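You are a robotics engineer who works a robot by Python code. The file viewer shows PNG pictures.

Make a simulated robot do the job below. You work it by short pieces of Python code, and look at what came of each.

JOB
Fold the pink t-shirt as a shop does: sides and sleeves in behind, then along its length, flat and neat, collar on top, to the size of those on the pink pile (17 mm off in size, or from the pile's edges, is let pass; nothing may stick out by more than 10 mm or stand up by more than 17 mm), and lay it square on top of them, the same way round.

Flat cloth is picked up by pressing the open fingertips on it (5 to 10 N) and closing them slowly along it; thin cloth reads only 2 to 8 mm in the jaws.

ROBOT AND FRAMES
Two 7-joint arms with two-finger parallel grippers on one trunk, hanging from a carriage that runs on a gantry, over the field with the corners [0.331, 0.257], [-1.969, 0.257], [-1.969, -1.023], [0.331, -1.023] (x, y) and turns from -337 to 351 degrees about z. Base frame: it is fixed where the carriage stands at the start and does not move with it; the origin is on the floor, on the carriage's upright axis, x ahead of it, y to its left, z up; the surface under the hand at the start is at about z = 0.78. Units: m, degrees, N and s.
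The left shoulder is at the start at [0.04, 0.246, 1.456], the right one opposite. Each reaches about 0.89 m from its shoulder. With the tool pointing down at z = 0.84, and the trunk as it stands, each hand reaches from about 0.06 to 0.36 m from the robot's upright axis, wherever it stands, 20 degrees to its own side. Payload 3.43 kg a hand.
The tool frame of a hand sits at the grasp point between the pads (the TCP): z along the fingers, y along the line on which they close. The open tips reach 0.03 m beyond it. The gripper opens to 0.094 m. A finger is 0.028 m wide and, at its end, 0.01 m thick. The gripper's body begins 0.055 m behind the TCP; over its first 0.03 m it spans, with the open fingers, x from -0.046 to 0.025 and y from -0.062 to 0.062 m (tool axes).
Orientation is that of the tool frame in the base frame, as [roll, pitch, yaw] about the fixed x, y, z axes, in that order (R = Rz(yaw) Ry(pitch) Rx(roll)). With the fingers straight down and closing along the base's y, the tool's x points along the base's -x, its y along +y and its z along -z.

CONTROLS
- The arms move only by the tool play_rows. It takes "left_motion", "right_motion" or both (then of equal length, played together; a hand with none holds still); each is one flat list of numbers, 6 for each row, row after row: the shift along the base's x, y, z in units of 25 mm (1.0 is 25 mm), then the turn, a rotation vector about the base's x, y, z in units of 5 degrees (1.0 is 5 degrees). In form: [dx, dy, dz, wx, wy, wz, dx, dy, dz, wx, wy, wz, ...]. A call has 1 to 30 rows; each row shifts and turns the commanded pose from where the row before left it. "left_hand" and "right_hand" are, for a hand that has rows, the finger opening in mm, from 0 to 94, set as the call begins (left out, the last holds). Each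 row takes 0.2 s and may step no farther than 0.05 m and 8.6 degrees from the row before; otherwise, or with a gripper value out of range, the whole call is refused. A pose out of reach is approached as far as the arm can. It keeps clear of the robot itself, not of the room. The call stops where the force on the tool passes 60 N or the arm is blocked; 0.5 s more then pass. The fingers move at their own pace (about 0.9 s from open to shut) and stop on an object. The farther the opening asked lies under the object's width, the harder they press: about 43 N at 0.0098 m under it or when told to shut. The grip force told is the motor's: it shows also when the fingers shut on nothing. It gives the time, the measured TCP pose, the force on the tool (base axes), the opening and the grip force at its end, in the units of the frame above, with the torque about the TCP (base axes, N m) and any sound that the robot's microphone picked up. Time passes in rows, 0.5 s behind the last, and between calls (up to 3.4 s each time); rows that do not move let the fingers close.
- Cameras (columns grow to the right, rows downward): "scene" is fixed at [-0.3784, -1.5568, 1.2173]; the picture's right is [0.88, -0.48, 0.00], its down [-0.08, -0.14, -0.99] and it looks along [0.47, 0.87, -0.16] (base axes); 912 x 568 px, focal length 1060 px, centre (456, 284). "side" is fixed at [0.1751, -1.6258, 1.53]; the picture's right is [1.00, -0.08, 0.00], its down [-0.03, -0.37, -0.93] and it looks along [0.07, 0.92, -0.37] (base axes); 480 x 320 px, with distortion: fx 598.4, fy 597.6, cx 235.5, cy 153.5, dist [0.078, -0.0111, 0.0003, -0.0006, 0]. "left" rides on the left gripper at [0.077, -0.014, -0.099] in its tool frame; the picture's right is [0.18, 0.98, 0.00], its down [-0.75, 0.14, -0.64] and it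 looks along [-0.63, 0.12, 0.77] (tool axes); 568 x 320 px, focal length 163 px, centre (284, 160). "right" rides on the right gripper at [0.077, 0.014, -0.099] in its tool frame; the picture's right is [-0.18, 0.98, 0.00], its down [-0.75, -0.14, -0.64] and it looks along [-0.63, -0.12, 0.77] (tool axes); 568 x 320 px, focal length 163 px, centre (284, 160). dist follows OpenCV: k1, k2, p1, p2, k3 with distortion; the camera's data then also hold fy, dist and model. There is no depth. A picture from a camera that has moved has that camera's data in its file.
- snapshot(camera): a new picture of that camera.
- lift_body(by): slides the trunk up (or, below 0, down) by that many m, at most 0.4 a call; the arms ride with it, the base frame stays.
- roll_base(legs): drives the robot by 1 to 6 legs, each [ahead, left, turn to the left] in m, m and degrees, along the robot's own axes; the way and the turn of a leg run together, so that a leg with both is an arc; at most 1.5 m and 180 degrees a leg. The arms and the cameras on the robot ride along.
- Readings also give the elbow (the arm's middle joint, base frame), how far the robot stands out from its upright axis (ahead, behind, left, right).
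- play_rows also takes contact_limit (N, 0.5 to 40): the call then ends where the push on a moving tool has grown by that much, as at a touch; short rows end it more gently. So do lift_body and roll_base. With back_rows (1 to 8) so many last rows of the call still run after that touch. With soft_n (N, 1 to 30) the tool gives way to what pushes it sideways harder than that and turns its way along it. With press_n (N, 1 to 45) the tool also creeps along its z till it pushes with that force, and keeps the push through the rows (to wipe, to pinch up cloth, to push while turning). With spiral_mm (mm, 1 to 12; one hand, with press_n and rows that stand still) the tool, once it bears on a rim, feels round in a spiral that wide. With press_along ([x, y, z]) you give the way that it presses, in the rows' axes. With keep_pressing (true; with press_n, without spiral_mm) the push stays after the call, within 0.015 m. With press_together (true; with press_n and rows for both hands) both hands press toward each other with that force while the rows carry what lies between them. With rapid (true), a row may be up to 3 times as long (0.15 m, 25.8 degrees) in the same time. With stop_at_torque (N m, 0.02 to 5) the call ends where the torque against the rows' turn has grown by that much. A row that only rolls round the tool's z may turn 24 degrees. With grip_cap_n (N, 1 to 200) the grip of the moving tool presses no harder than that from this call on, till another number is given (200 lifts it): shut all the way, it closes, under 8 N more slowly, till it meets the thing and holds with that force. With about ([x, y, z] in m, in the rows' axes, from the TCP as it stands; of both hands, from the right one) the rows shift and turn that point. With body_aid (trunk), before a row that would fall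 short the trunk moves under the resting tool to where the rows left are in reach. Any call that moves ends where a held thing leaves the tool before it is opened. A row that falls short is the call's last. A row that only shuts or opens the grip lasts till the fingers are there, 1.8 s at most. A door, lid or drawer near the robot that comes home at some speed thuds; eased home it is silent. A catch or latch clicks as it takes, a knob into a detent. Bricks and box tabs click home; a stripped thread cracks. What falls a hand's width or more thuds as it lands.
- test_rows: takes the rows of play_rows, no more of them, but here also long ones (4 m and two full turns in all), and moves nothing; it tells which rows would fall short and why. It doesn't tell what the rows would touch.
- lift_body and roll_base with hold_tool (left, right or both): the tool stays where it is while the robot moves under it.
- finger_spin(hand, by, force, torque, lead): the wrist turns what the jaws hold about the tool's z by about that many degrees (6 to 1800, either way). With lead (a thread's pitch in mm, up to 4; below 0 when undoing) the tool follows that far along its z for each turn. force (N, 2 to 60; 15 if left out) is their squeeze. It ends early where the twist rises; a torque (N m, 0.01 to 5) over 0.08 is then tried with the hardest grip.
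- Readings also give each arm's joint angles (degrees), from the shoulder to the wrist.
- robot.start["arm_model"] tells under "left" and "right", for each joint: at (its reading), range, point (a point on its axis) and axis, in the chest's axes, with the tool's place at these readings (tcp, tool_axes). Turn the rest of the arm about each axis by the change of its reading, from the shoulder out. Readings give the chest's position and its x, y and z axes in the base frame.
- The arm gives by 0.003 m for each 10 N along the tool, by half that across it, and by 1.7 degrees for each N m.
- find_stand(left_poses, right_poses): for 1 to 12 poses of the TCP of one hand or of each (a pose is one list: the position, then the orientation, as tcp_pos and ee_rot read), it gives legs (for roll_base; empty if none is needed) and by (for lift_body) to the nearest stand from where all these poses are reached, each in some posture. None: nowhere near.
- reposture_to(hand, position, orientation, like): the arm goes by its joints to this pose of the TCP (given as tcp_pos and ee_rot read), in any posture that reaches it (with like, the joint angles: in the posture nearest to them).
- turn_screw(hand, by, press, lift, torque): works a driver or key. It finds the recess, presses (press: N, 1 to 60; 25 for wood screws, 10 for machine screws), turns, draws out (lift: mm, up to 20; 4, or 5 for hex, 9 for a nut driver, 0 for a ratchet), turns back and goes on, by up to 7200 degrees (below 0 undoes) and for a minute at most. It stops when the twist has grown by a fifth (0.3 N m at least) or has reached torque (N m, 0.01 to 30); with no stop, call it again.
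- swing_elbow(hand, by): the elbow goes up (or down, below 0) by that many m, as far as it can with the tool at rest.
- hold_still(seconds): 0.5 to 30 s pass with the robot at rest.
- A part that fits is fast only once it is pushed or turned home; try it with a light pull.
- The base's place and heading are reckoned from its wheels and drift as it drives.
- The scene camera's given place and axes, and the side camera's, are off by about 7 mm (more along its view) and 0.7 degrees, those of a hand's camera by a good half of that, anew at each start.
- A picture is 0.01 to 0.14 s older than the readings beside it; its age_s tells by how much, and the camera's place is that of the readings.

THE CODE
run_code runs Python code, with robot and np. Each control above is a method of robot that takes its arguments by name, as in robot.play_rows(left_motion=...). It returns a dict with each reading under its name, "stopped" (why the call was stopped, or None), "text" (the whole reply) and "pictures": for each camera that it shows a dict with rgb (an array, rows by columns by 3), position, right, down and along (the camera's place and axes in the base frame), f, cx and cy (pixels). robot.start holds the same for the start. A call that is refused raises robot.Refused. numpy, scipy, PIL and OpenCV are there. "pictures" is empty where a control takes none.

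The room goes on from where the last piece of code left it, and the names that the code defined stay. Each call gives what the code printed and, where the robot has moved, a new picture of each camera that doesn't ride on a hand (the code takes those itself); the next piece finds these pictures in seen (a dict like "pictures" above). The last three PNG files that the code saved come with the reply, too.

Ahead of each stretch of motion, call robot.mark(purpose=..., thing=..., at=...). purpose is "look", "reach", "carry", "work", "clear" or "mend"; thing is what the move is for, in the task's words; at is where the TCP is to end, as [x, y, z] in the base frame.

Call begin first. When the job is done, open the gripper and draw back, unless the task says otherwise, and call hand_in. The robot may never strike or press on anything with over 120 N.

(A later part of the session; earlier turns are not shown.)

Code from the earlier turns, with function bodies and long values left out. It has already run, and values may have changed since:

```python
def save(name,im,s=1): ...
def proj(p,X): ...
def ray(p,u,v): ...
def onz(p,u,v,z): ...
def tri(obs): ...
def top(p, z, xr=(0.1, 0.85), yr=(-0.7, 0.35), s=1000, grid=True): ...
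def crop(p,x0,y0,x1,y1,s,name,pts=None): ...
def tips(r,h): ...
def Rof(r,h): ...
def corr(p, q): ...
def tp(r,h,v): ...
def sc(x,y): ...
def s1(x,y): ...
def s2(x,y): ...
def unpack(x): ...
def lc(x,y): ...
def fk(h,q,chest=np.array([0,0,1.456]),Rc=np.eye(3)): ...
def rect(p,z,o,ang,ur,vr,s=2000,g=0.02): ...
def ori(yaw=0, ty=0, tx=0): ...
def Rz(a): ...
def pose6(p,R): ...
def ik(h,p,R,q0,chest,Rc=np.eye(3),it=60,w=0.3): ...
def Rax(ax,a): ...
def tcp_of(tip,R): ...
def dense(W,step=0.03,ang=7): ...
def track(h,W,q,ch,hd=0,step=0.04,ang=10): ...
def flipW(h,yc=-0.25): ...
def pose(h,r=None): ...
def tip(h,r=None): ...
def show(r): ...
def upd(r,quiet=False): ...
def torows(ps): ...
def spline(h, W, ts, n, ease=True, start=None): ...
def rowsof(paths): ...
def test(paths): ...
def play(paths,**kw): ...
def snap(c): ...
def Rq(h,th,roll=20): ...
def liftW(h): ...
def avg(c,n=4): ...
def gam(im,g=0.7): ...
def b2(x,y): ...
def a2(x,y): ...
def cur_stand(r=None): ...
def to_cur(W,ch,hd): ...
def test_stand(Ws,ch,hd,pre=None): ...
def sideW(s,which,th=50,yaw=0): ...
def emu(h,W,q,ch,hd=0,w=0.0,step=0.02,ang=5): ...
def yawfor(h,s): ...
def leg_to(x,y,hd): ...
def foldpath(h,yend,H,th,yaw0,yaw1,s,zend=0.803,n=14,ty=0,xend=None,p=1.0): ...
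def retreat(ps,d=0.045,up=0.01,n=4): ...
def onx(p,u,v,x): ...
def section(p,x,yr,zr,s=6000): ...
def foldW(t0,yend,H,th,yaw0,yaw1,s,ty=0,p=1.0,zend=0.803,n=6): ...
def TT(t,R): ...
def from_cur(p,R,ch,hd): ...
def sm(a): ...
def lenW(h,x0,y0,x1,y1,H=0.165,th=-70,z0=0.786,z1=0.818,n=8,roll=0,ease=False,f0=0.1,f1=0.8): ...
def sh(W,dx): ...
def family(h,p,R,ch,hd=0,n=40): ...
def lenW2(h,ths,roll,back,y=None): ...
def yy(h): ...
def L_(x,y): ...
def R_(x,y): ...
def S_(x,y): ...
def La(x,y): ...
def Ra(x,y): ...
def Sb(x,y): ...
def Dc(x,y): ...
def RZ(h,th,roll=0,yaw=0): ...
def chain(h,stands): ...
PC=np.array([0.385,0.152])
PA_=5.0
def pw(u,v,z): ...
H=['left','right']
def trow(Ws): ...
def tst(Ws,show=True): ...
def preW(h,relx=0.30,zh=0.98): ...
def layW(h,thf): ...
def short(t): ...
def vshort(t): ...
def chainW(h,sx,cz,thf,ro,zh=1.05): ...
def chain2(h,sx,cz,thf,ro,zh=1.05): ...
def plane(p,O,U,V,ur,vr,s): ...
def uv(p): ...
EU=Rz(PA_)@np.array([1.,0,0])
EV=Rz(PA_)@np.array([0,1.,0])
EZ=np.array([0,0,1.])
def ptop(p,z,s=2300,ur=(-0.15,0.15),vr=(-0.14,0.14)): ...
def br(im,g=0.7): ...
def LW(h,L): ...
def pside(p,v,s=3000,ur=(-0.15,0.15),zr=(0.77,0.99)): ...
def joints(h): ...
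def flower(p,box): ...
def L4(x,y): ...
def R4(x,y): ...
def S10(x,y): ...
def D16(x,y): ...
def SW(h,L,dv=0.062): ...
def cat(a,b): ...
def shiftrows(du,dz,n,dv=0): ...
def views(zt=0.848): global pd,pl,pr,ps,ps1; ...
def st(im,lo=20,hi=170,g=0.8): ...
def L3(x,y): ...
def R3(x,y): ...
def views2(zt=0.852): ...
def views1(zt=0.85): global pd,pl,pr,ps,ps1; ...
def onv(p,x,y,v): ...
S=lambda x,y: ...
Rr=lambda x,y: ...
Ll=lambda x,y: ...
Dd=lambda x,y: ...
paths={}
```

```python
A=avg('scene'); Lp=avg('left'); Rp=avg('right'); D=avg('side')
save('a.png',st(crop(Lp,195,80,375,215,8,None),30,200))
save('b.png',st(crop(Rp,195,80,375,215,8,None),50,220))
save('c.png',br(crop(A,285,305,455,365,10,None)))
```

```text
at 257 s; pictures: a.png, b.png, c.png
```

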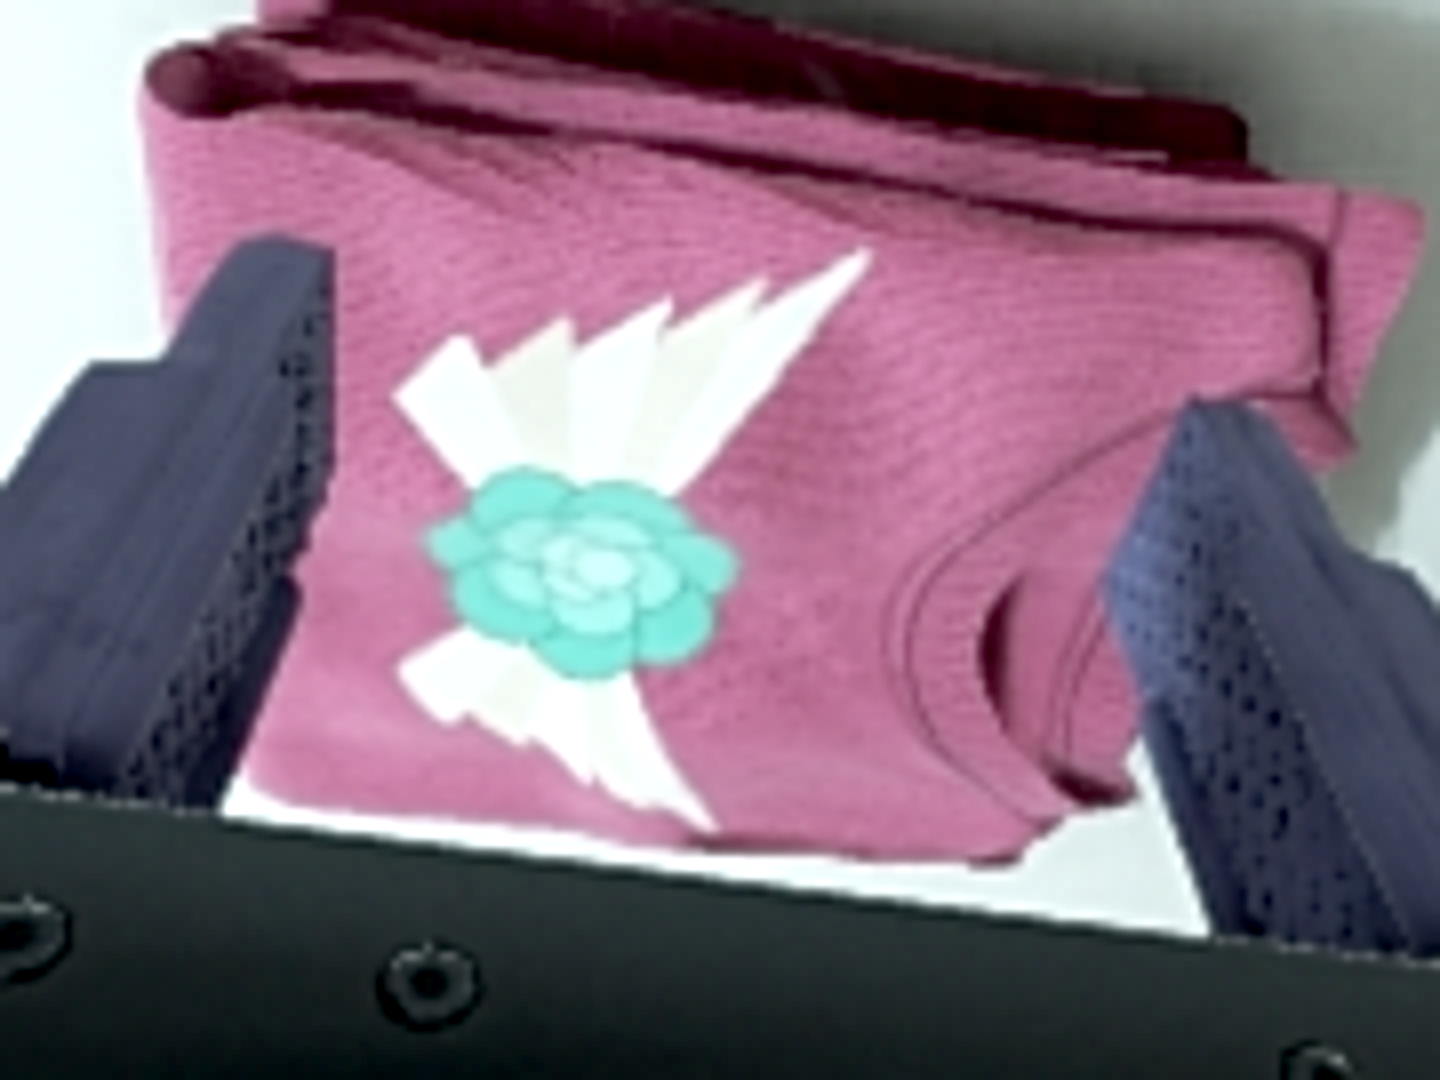

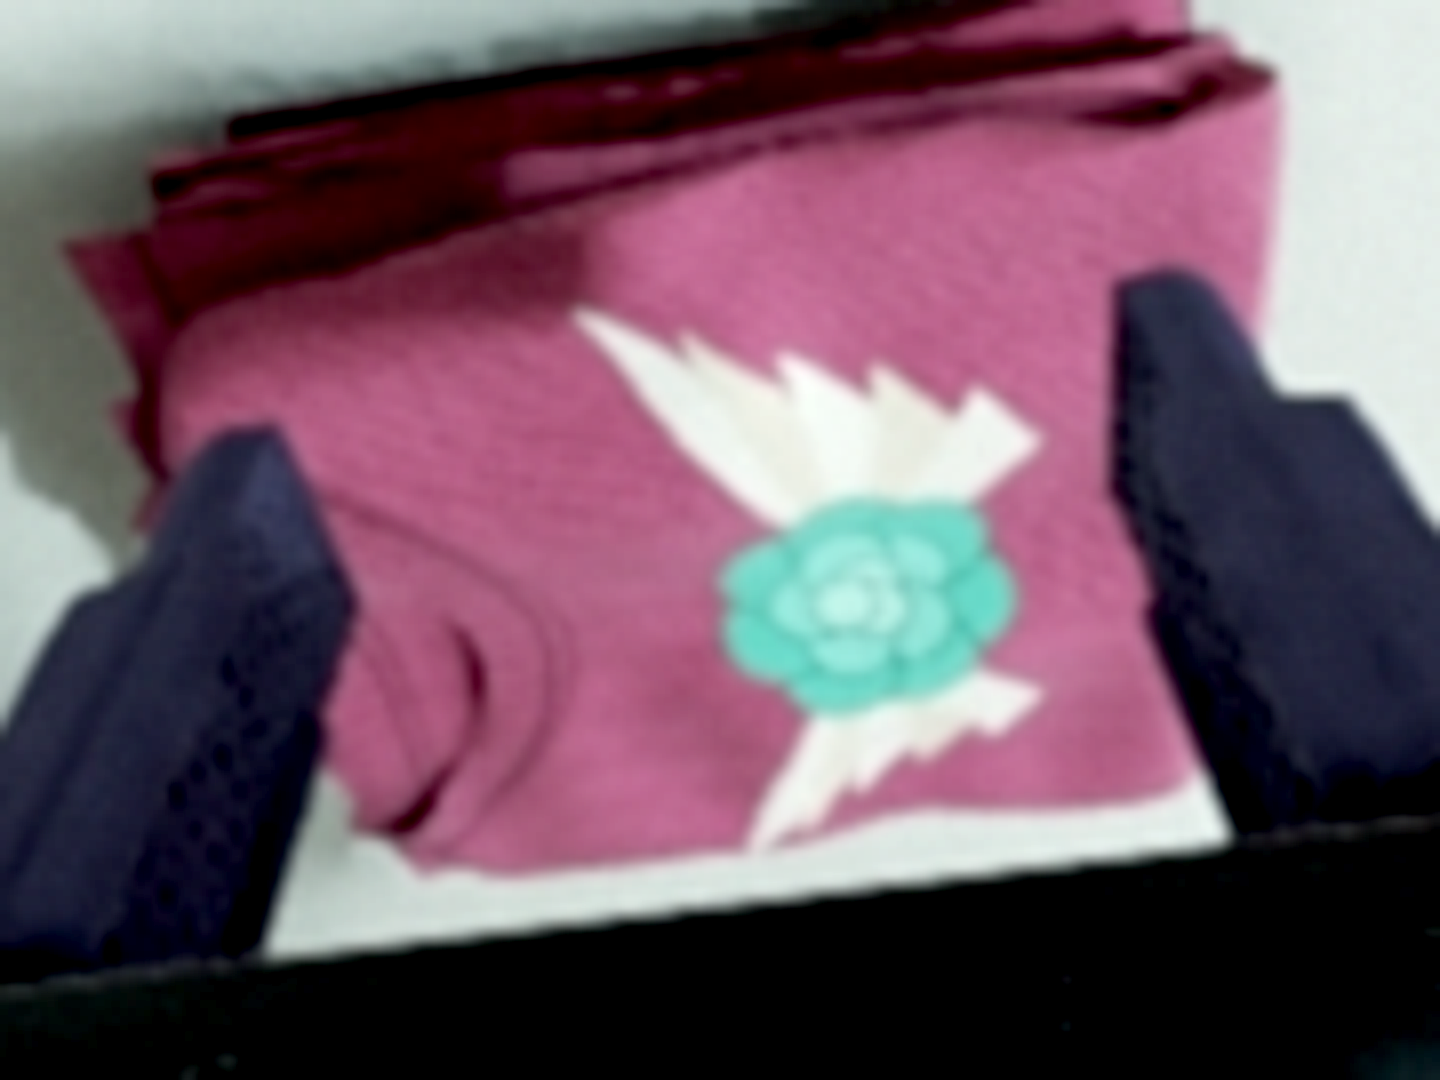

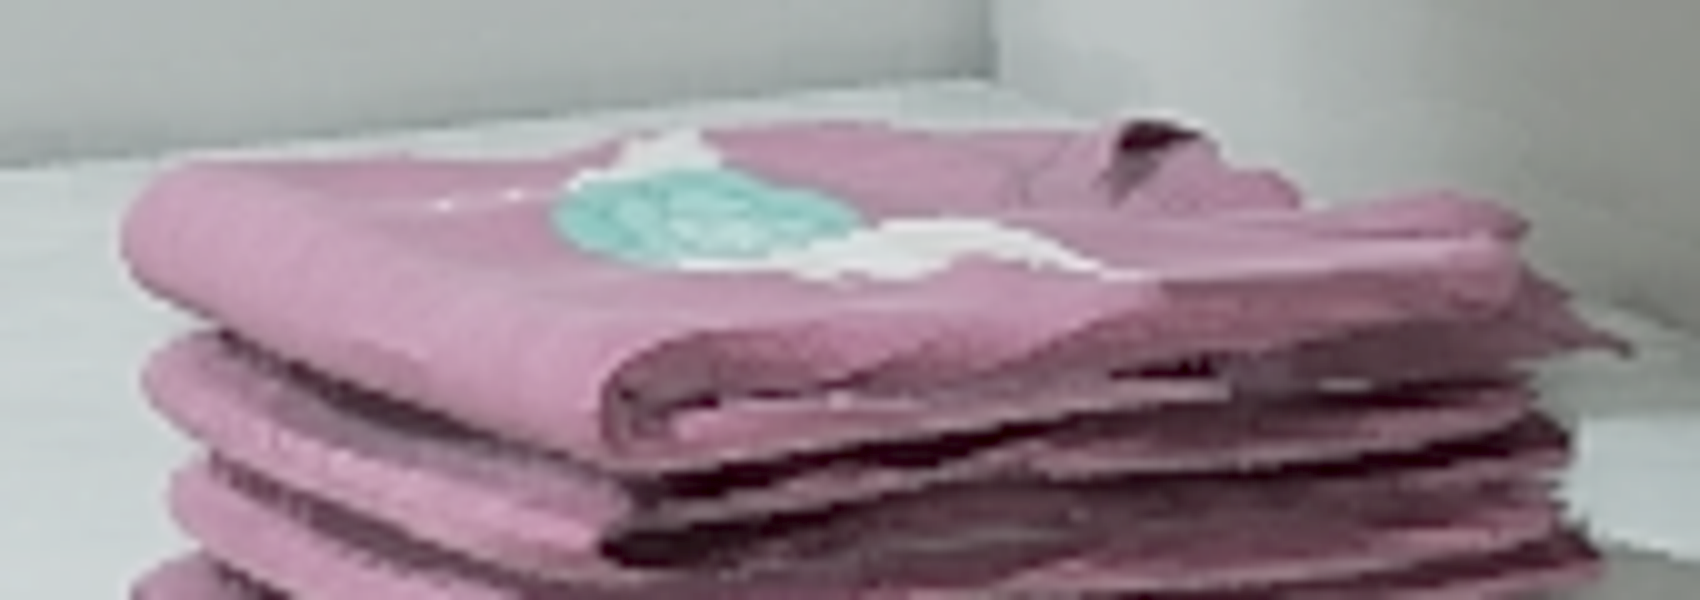

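```python
C8=lambda x,y:(195+x/8,80+y/8)
pairs={'wingL tip':((872,248),(752,852)),'wingR tip':((720,832),(570,308)),'flower c':((600,570),(843,603)),'wingL rear':((393,397),(1045,692)),'wingR rear':((396,672),(1045,438)),
'wingL f2':((467,334),(1003,733)),'wingR f2':((447,724),(977,388)),'wingL f3':((570,316),(925,757)),'wingR f3':((522,744),(877,367)),'wingL f4':((670,297),(862,792)),'wingR f4':((590,782),(782,352)),
'hem R':((1022,864),(62,243)),'hem L':((1425,205),(420,876)),'tip L':((1356,445),(355,824)),'tip R':((1132,800),(135,528)),'neck front':((978,645),(487,690))}
for k,(a,b) in pairs.items():
    X,e=tri([(Lp,*C8(*a)),(Rp,*C8(*b))]); print(k,np.round(uv(X),4),[x.tolist() for x in e])
for nm,xy,zs in [('shoulder L',(1315,250),[0.85,0.856]),('nose L',(140,100),[0.854,0.86]),('loop top L',(205,118),[0.865,0.87]),('nose mid',(163,330),[0.856,0.862])]:
    print(nm,[np.round(uv(onz(Lp,*C8(*xy),z)),4).tolist() for z in zs])
for nm,xy,zs in [('shoulder R',(185,320),[0.852,0.858]),('nose R',(1283,110),[0.854,0.86]),('nose mid',(1262,340),[0.856,0.862]),('flap corner',(113,407),[0.84,0.844])]:
    print(nm,[np.round(uv(onz(Rp,*C8(*xy),z)),4).tolist() for z in zs])
for nm,(x,y),vs in [('r ridge wing',(950,218),[-0.02,-0.03,-0.045]),('r loop',(700,330),[-0.085]),('l fold',(200,163),[0.075,0.085]),('mid fold',(420,225),[0.0,0.01]),('l edge',(850,122),[0.07,0.085]),('collar l',(1140,120),[0.05,0.06]),('collar r',(1440,190),[-0.035,-0.045]),('r shoulder',(1450,240),[-0.06,-0.075])]:
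    print(nm,[np.round(onv(A,*S(x,y),v),3).tolist() for v in vs])
```

```text
wingL tip [0.019  0.0864 0.8621] [[-0.4, -0.1], [-0.2, 0.1]]
wingR tip [ 0.0242 -0.0753  0.8606] [[-0.2, -0.1], [-0.3, 0.1]]
flower c [-0.0145  0.0053  0.8604] [[0.3, 0.0], [0.3, -0.0]]
wingL rear [-0.056   0.0413  0.8636] [[0.1, 0.0], [0.1, 0.0]]
wingR rear [-0.0553 -0.0317  0.8641] [[-0.1, 0.0], [-0.1, 0.0]]
wingL f2 [-0.0452  0.0557  0.8615] [[-0.9, -0.1], [-0.7, 0.0]]
wingR f2 [-0.0434 -0.0461  0.8644] [[0.1, 0.0], [0.1, -0.0]]
wingL f3 [-0.0274  0.0621  0.8599] [[-0.3, -0.0], [-0.2, 0.0]]
wingR f3 [-0.0264 -0.0525  0.8615] [[0.1, 0.0], [0.1, -0.0]]
wingL f4 [-0.0112  0.0702  0.8611] [[-0.3, -0.1], [-0.2, 0.0]]
wingR f4 [-0.0098 -0.0605  0.8632] [[-0.2, -0.0], [-0.3, 0.1]]
hem R [ 0.111  -0.0951  0.8404] [[-0.4, -0.3], [-0.7, 0.3]]
hem L [0.1131 0.1019 0.8405] [[0.9, 0.4], [0.5, -0.3]]
tip L [0.1173 0.0618 0.852 ] [[-0.7, -0.4], [-0.5, 0.3]]
tip R [ 0.1193 -0.0439  0.8555] [[-0.0, -0.0], [-0.0, 0.0]]
neck front [0.0635 0.0073 0.8654] [[0.2, 0.1], [0.2, -0.1]]
shoulder L [[0.0932, 0.0951, 0.85], [0.09, 0.0978, 0.856]]
nose L [[-0.0985, 0.0826, 0.854], [-0.0959, 0.0858, 0.86]]
loop top L [[-0.0842, 0.0875, 0.865], [-0.0823, 0.0902, 0.87]]
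nose mid [[-0.0992, 0.041, 0.856], [-0.0966, 0.0454, 0.862]]
shoulder R [[0.0907, -0.0827, 0.852], [0.0878, -0.0858, 0.858]]
nose R [[-0.0961, -0.0814, 0.854], [-0.0935, -0.0846, 0.86]]
nose mid [[-0.0972, -0.0385, 0.856], [-0.0945, -0.0431, 0.862]]
flap corner [[0.1185, -0.0617, 0.84], [0.1161, -0.064, 0.844]]
r ridge wing [[0.013, -0.02, 0.865], [0.007, -0.03, 0.867], [-0.001, -0.045, 0.87]]
r loop [[-0.073, -0.085, 0.865]]
l fold [[-0.086, 0.075, 0.871], [-0.082, 0.085, 0.868]]
mid fold [[-0.081, -0.0, 0.871], [-0.076, 0.01, 0.868]]
l edge [[0.044, 0.07, 0.865], [0.052, 0.085, 0.862]]
collar l [[0.094, 0.05, 0.863], [0.1, 0.06, 0.861]]
collar r [[0.106, -0.035, 0.862], [0.1, -0.045, 0.864]]
r shoulder [[0.092, -0.06, 0.858], [0.083, -0.075, 0.862]]
at 257 s; pictures: none, as the robot has not moved
```

```python
Lp=avg('left',8); Rp=avg('right',8)
def tp(p,z,vr): return plane(p,np.r_[PC,z],EU,EV,(-0.14,0.14),vr,6000)
save('a.png',np.vstack([st(tp(Lp,0.785,(0.04,0.12)),10,150,0.7),st(tp(Rp,0.785,(-0.12,-0.04)),25,180,0.7)]))
save('b.png',np.vstack([st(tp(Lp,0.826,(0.05,0.13)),10,150,0.7),st(tp(Rp,0.826,(-0.13,-0.05)),25,180,0.7)]))
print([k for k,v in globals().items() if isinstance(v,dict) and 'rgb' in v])
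print(uv(Lp['position']),uv(Rp['position']))
```

```text
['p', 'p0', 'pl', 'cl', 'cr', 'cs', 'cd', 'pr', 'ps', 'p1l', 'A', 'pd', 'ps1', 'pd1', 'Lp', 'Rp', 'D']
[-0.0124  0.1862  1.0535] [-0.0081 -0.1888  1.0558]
at 257 s; pictures: a.png, b.png
```

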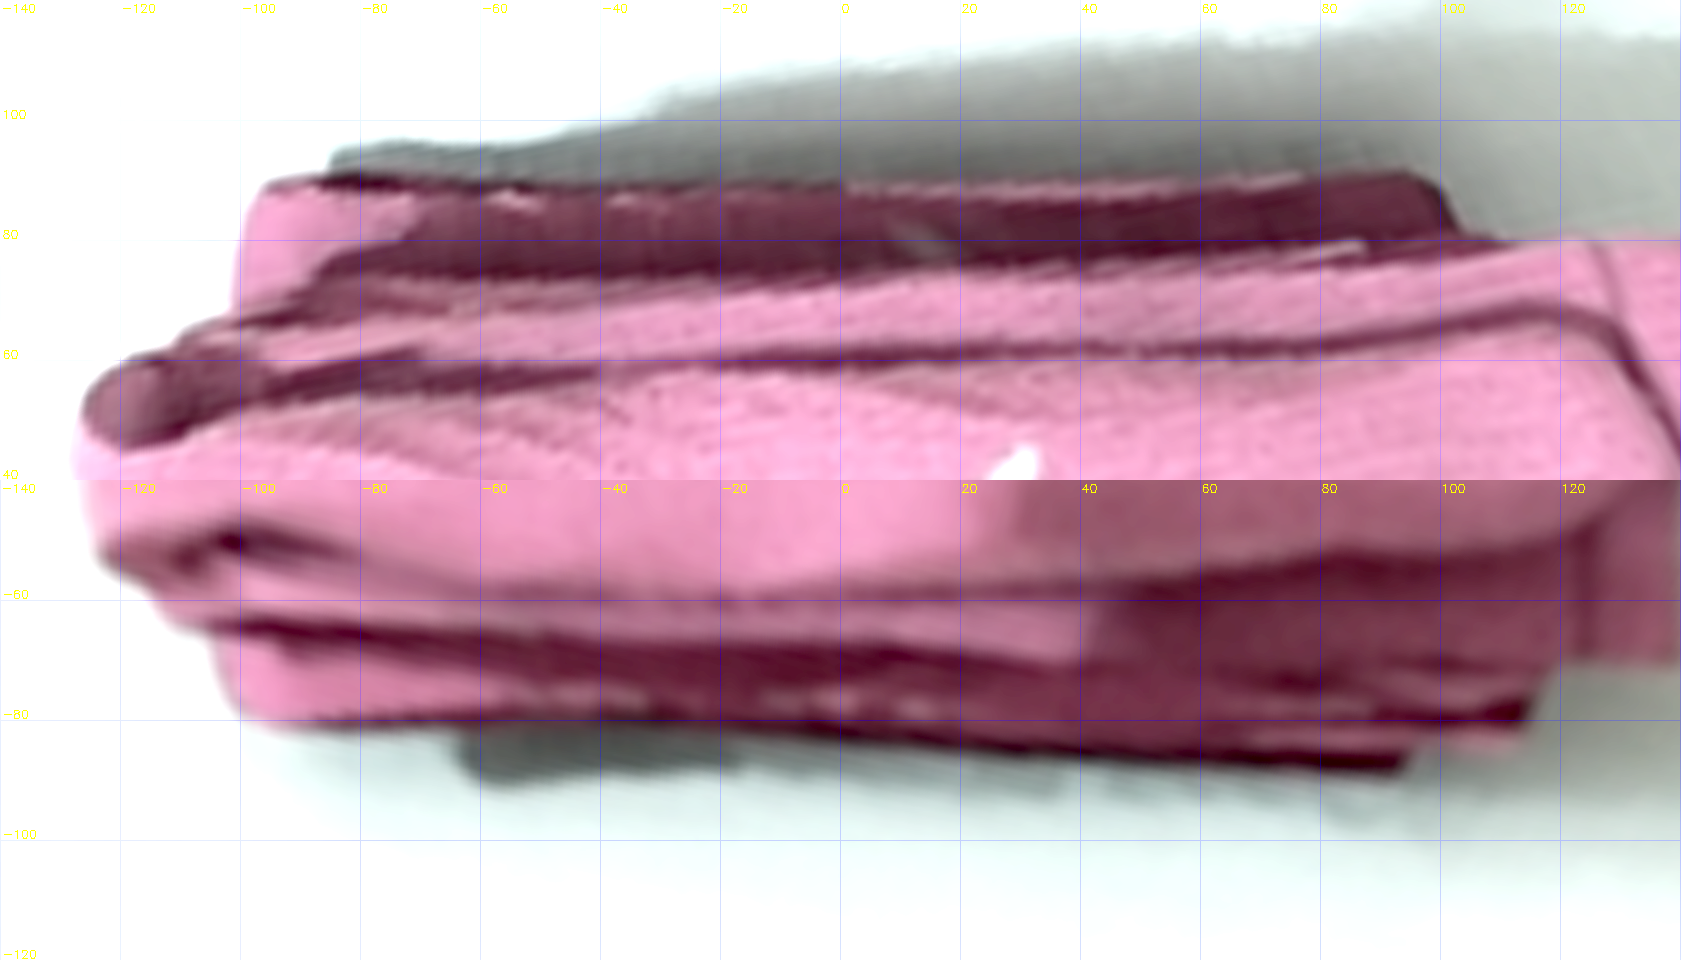

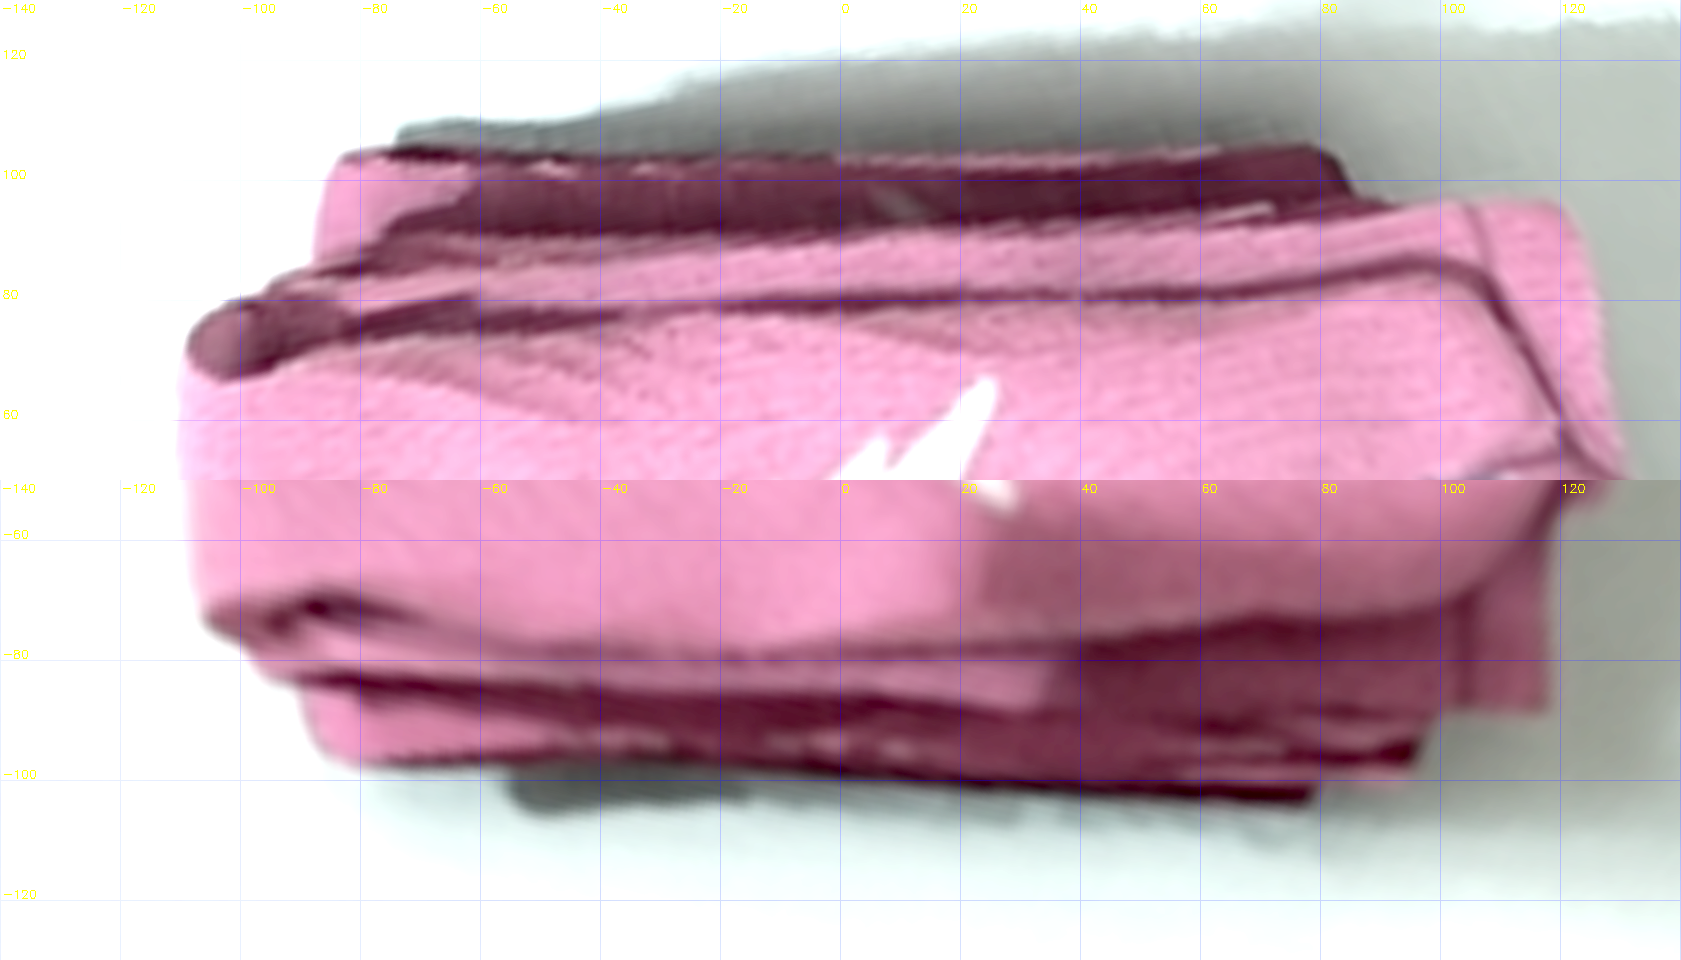

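```python
VQ={'left':0.056,'right':-0.052}
paths={h:spline(h,[(pw(-0.05,(VQ[h]*0.6+uv(tip(h))[1]*0.4),0.920),RZ(h,-8,6,PA_)),(pw(-0.085,VQ[h],0.884),RZ(h,-16,6,PA_)),(pw(-0.0850,VQ[h],0.866),RZ(h,-16,6,PA_)),(pw(-0.0838,VQ[h],0.8478),RZ(h,-16,6,PA_))],[0.33,0.64,0.8,1],14) for h in H}
if test(paths):
    robot.mark(purpose='mend',thing='pink t-shirt',at=[float(v) for v in paths['right'][-1][0]])
    r=play(paths,left_hand=35,right_hand=35)
    print(uv(tip('left')),uv(tip('right')))
    views1(0.845)
```

```text
every row is in reach
t 260.2 stopped None base [0.1176, 0.1163, 5.1] [0.1199, 0.1161, 1.5083]
left tip [0.297  0.2006 0.8484] rot [163.6, 6.0, 93.1] F [-0.9, -0.8, 3.1] w 0.035 0.5 q [42.3, 25.4, -127.1, 103.5, -7.4, -62.9, 40.3] elb [0.327, 0.504, 1.262]
right tip [0.3065 0.093  0.8485] rot [-163.8, 5.7, -83.3] F [-0.3, -0.5, 4.1] w 0.0352 0.4 q [45.3, 17.1, -128.2, 100.6, -20.9, -63.1, 57.0] elb [0.408, -0.183, 1.262]
["left joints allow a turn about the tool's z of: [250.0, -270.0]", "right joints allow a turn about the tool's z of: [270.0, -260.0]"]
[-0.0834  0.056   0.8484] [-0.0834 -0.0519  0.8485]
at 263 s; pictures: scene, side, a.png, b.png, c.png
```

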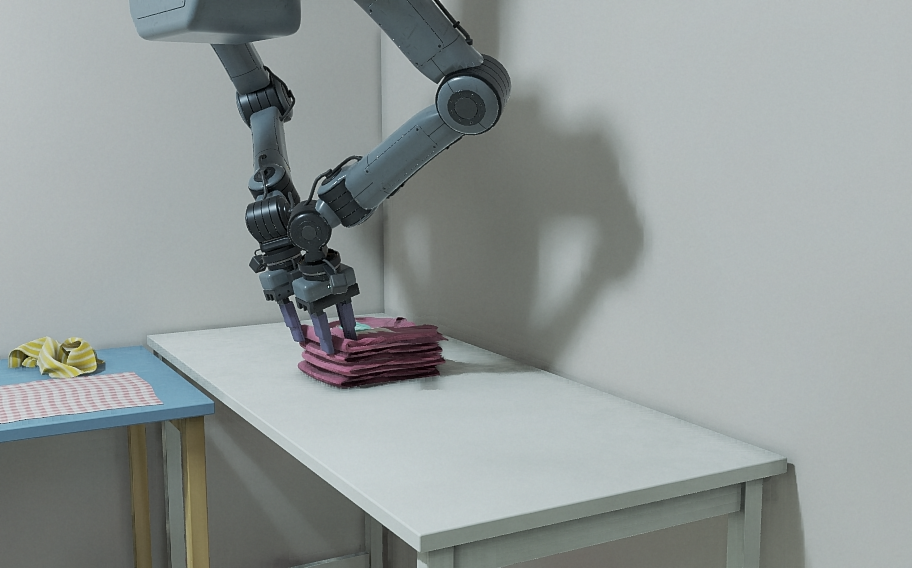

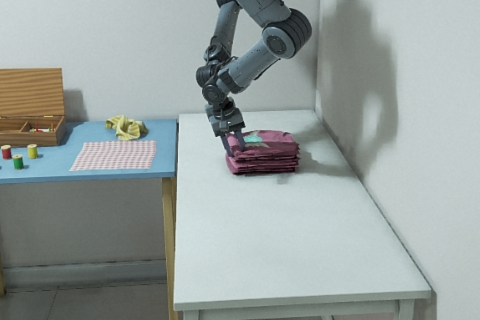

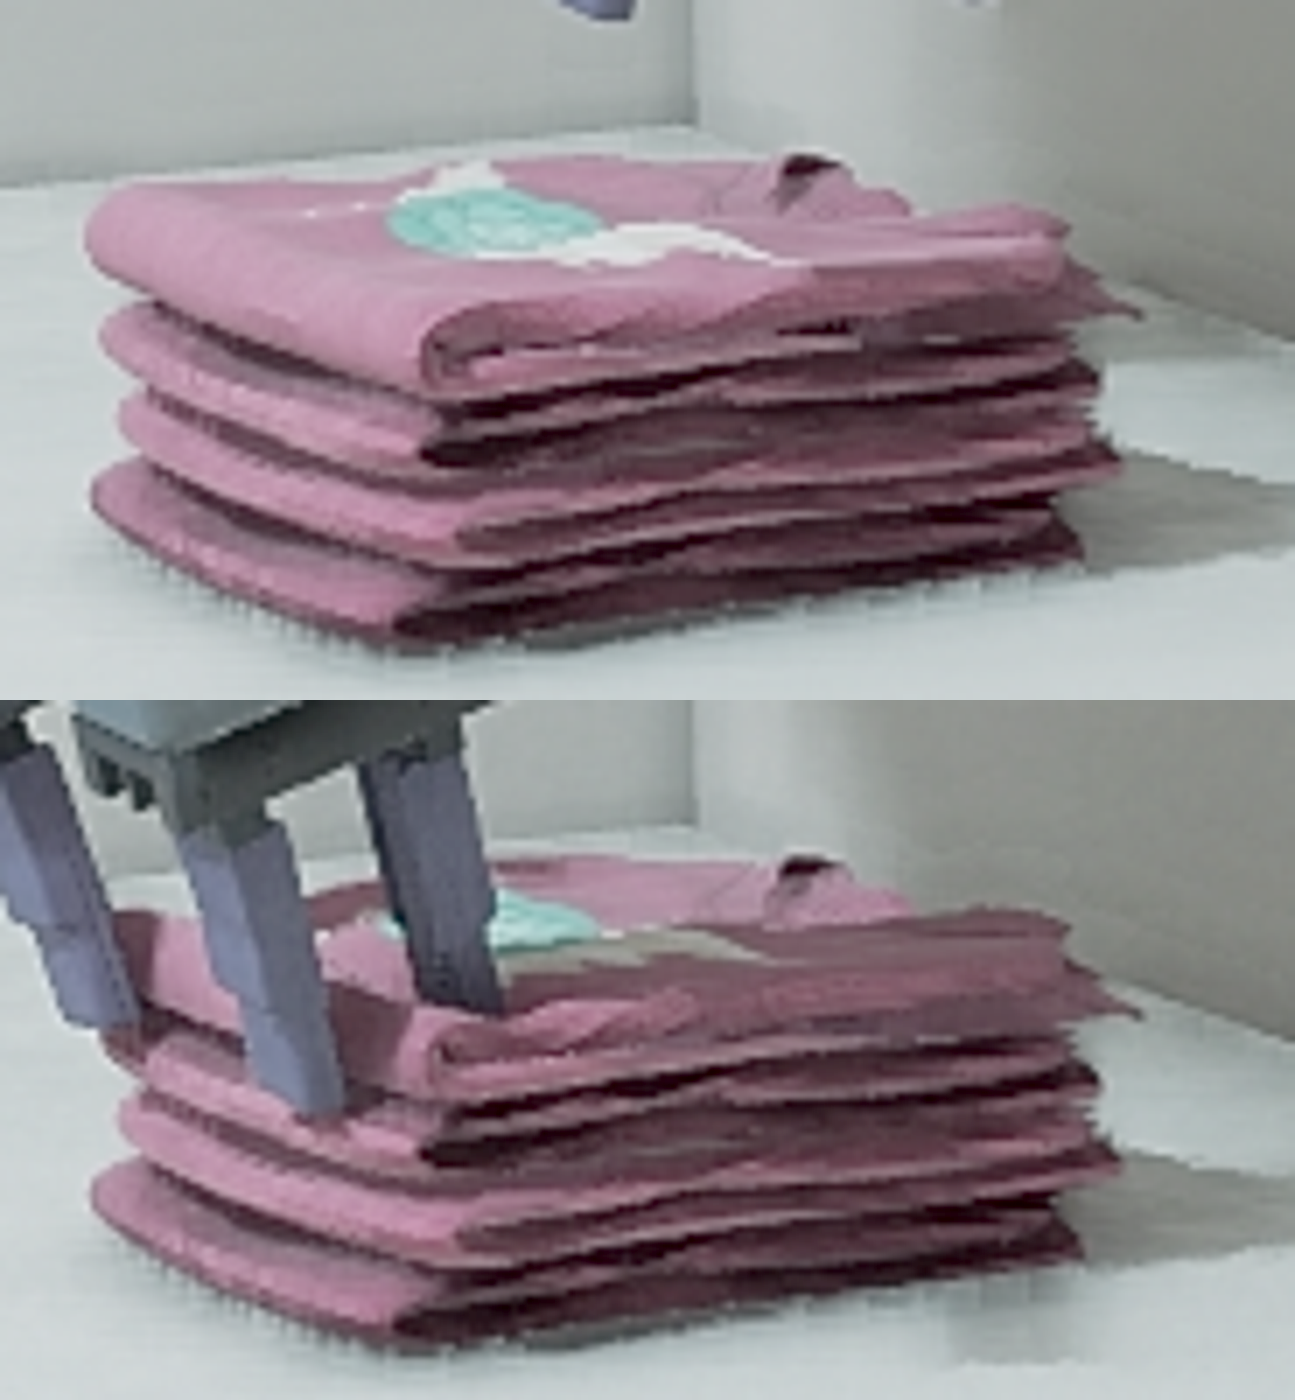

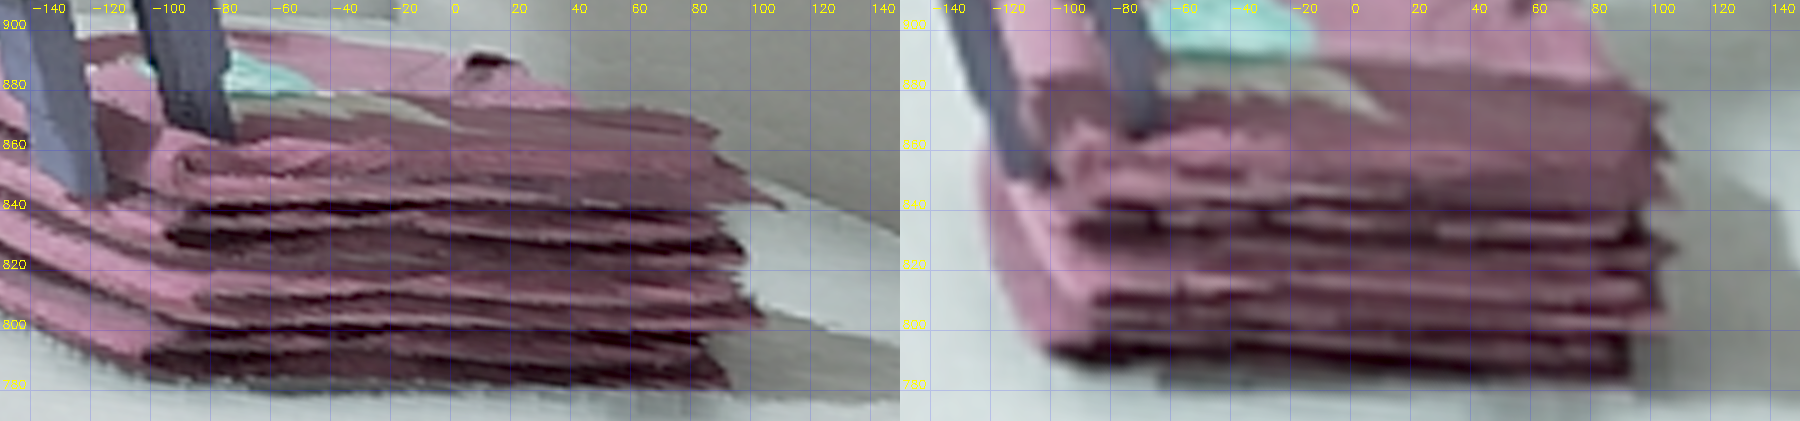

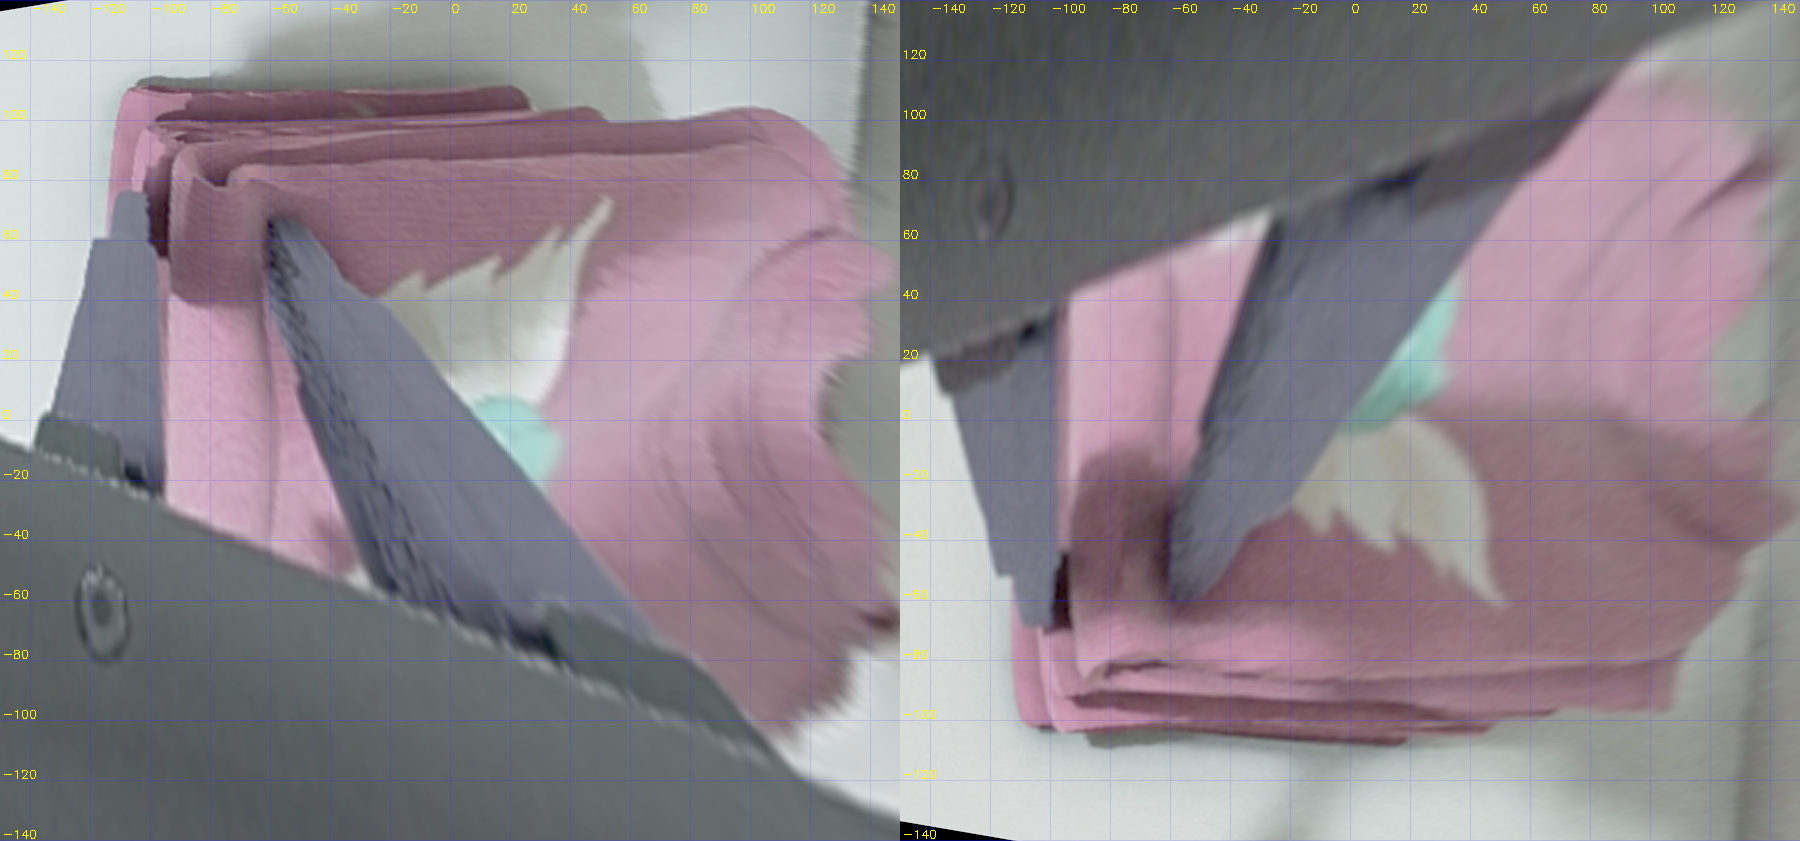

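```python
robot.mark(purpose='mend',thing='pink t-shirt',at=[float(v) for v in pose('right')[0]+EU*0.012+EZ*0.0035])
m=shiftrows(0.012,0.0034,5)+[0.0]*18
r=upd(robot.play_rows(left_motion=m,right_motion=m,left_hand=0,right_hand=0,grip_cap_n=7))
print(uv(tip('left')),uv(tip('right')))
wl,wr=r['left_opening'] if 'left_opening' in r else None, r.get('right_opening')
views1(0.845)
```

```text
t 265.5 stopped None base [0.1176, 0.1163, 5.1] [0.1197, 0.1161, 1.5083]
left tip [0.3086 0.201  0.8517] rot [163.6, 6.1, 93.0] F [-1.6, 0.6, 2.8] w 0.0104 6.4 q [42.5, 26.3, -124.9, 103.6, -9.6, -62.2, 40.2] elb [0.327, 0.508, 1.264]
right tip [0.3181 0.0935 0.852 ] rot [-163.8, 5.7, -83.3] F [-2.4, 0.0, 2.7] w 0.0095 8.1 q [45.9, 18.0, -126.7, 100.8, -22.3, -62.2, 56.6] elb [0.411, -0.188, 1.265]
["left joints allow a turn about the tool's z of: [250.0, -270.0]", "right joints allow a turn about the tool's z of: [270.0, -260.0]"]
[-0.0718  0.0555  0.8517] [-0.0718 -0.0524  0.852 ]
at 268 s; pictures: scene, side, a.png, b.png, c.png
```

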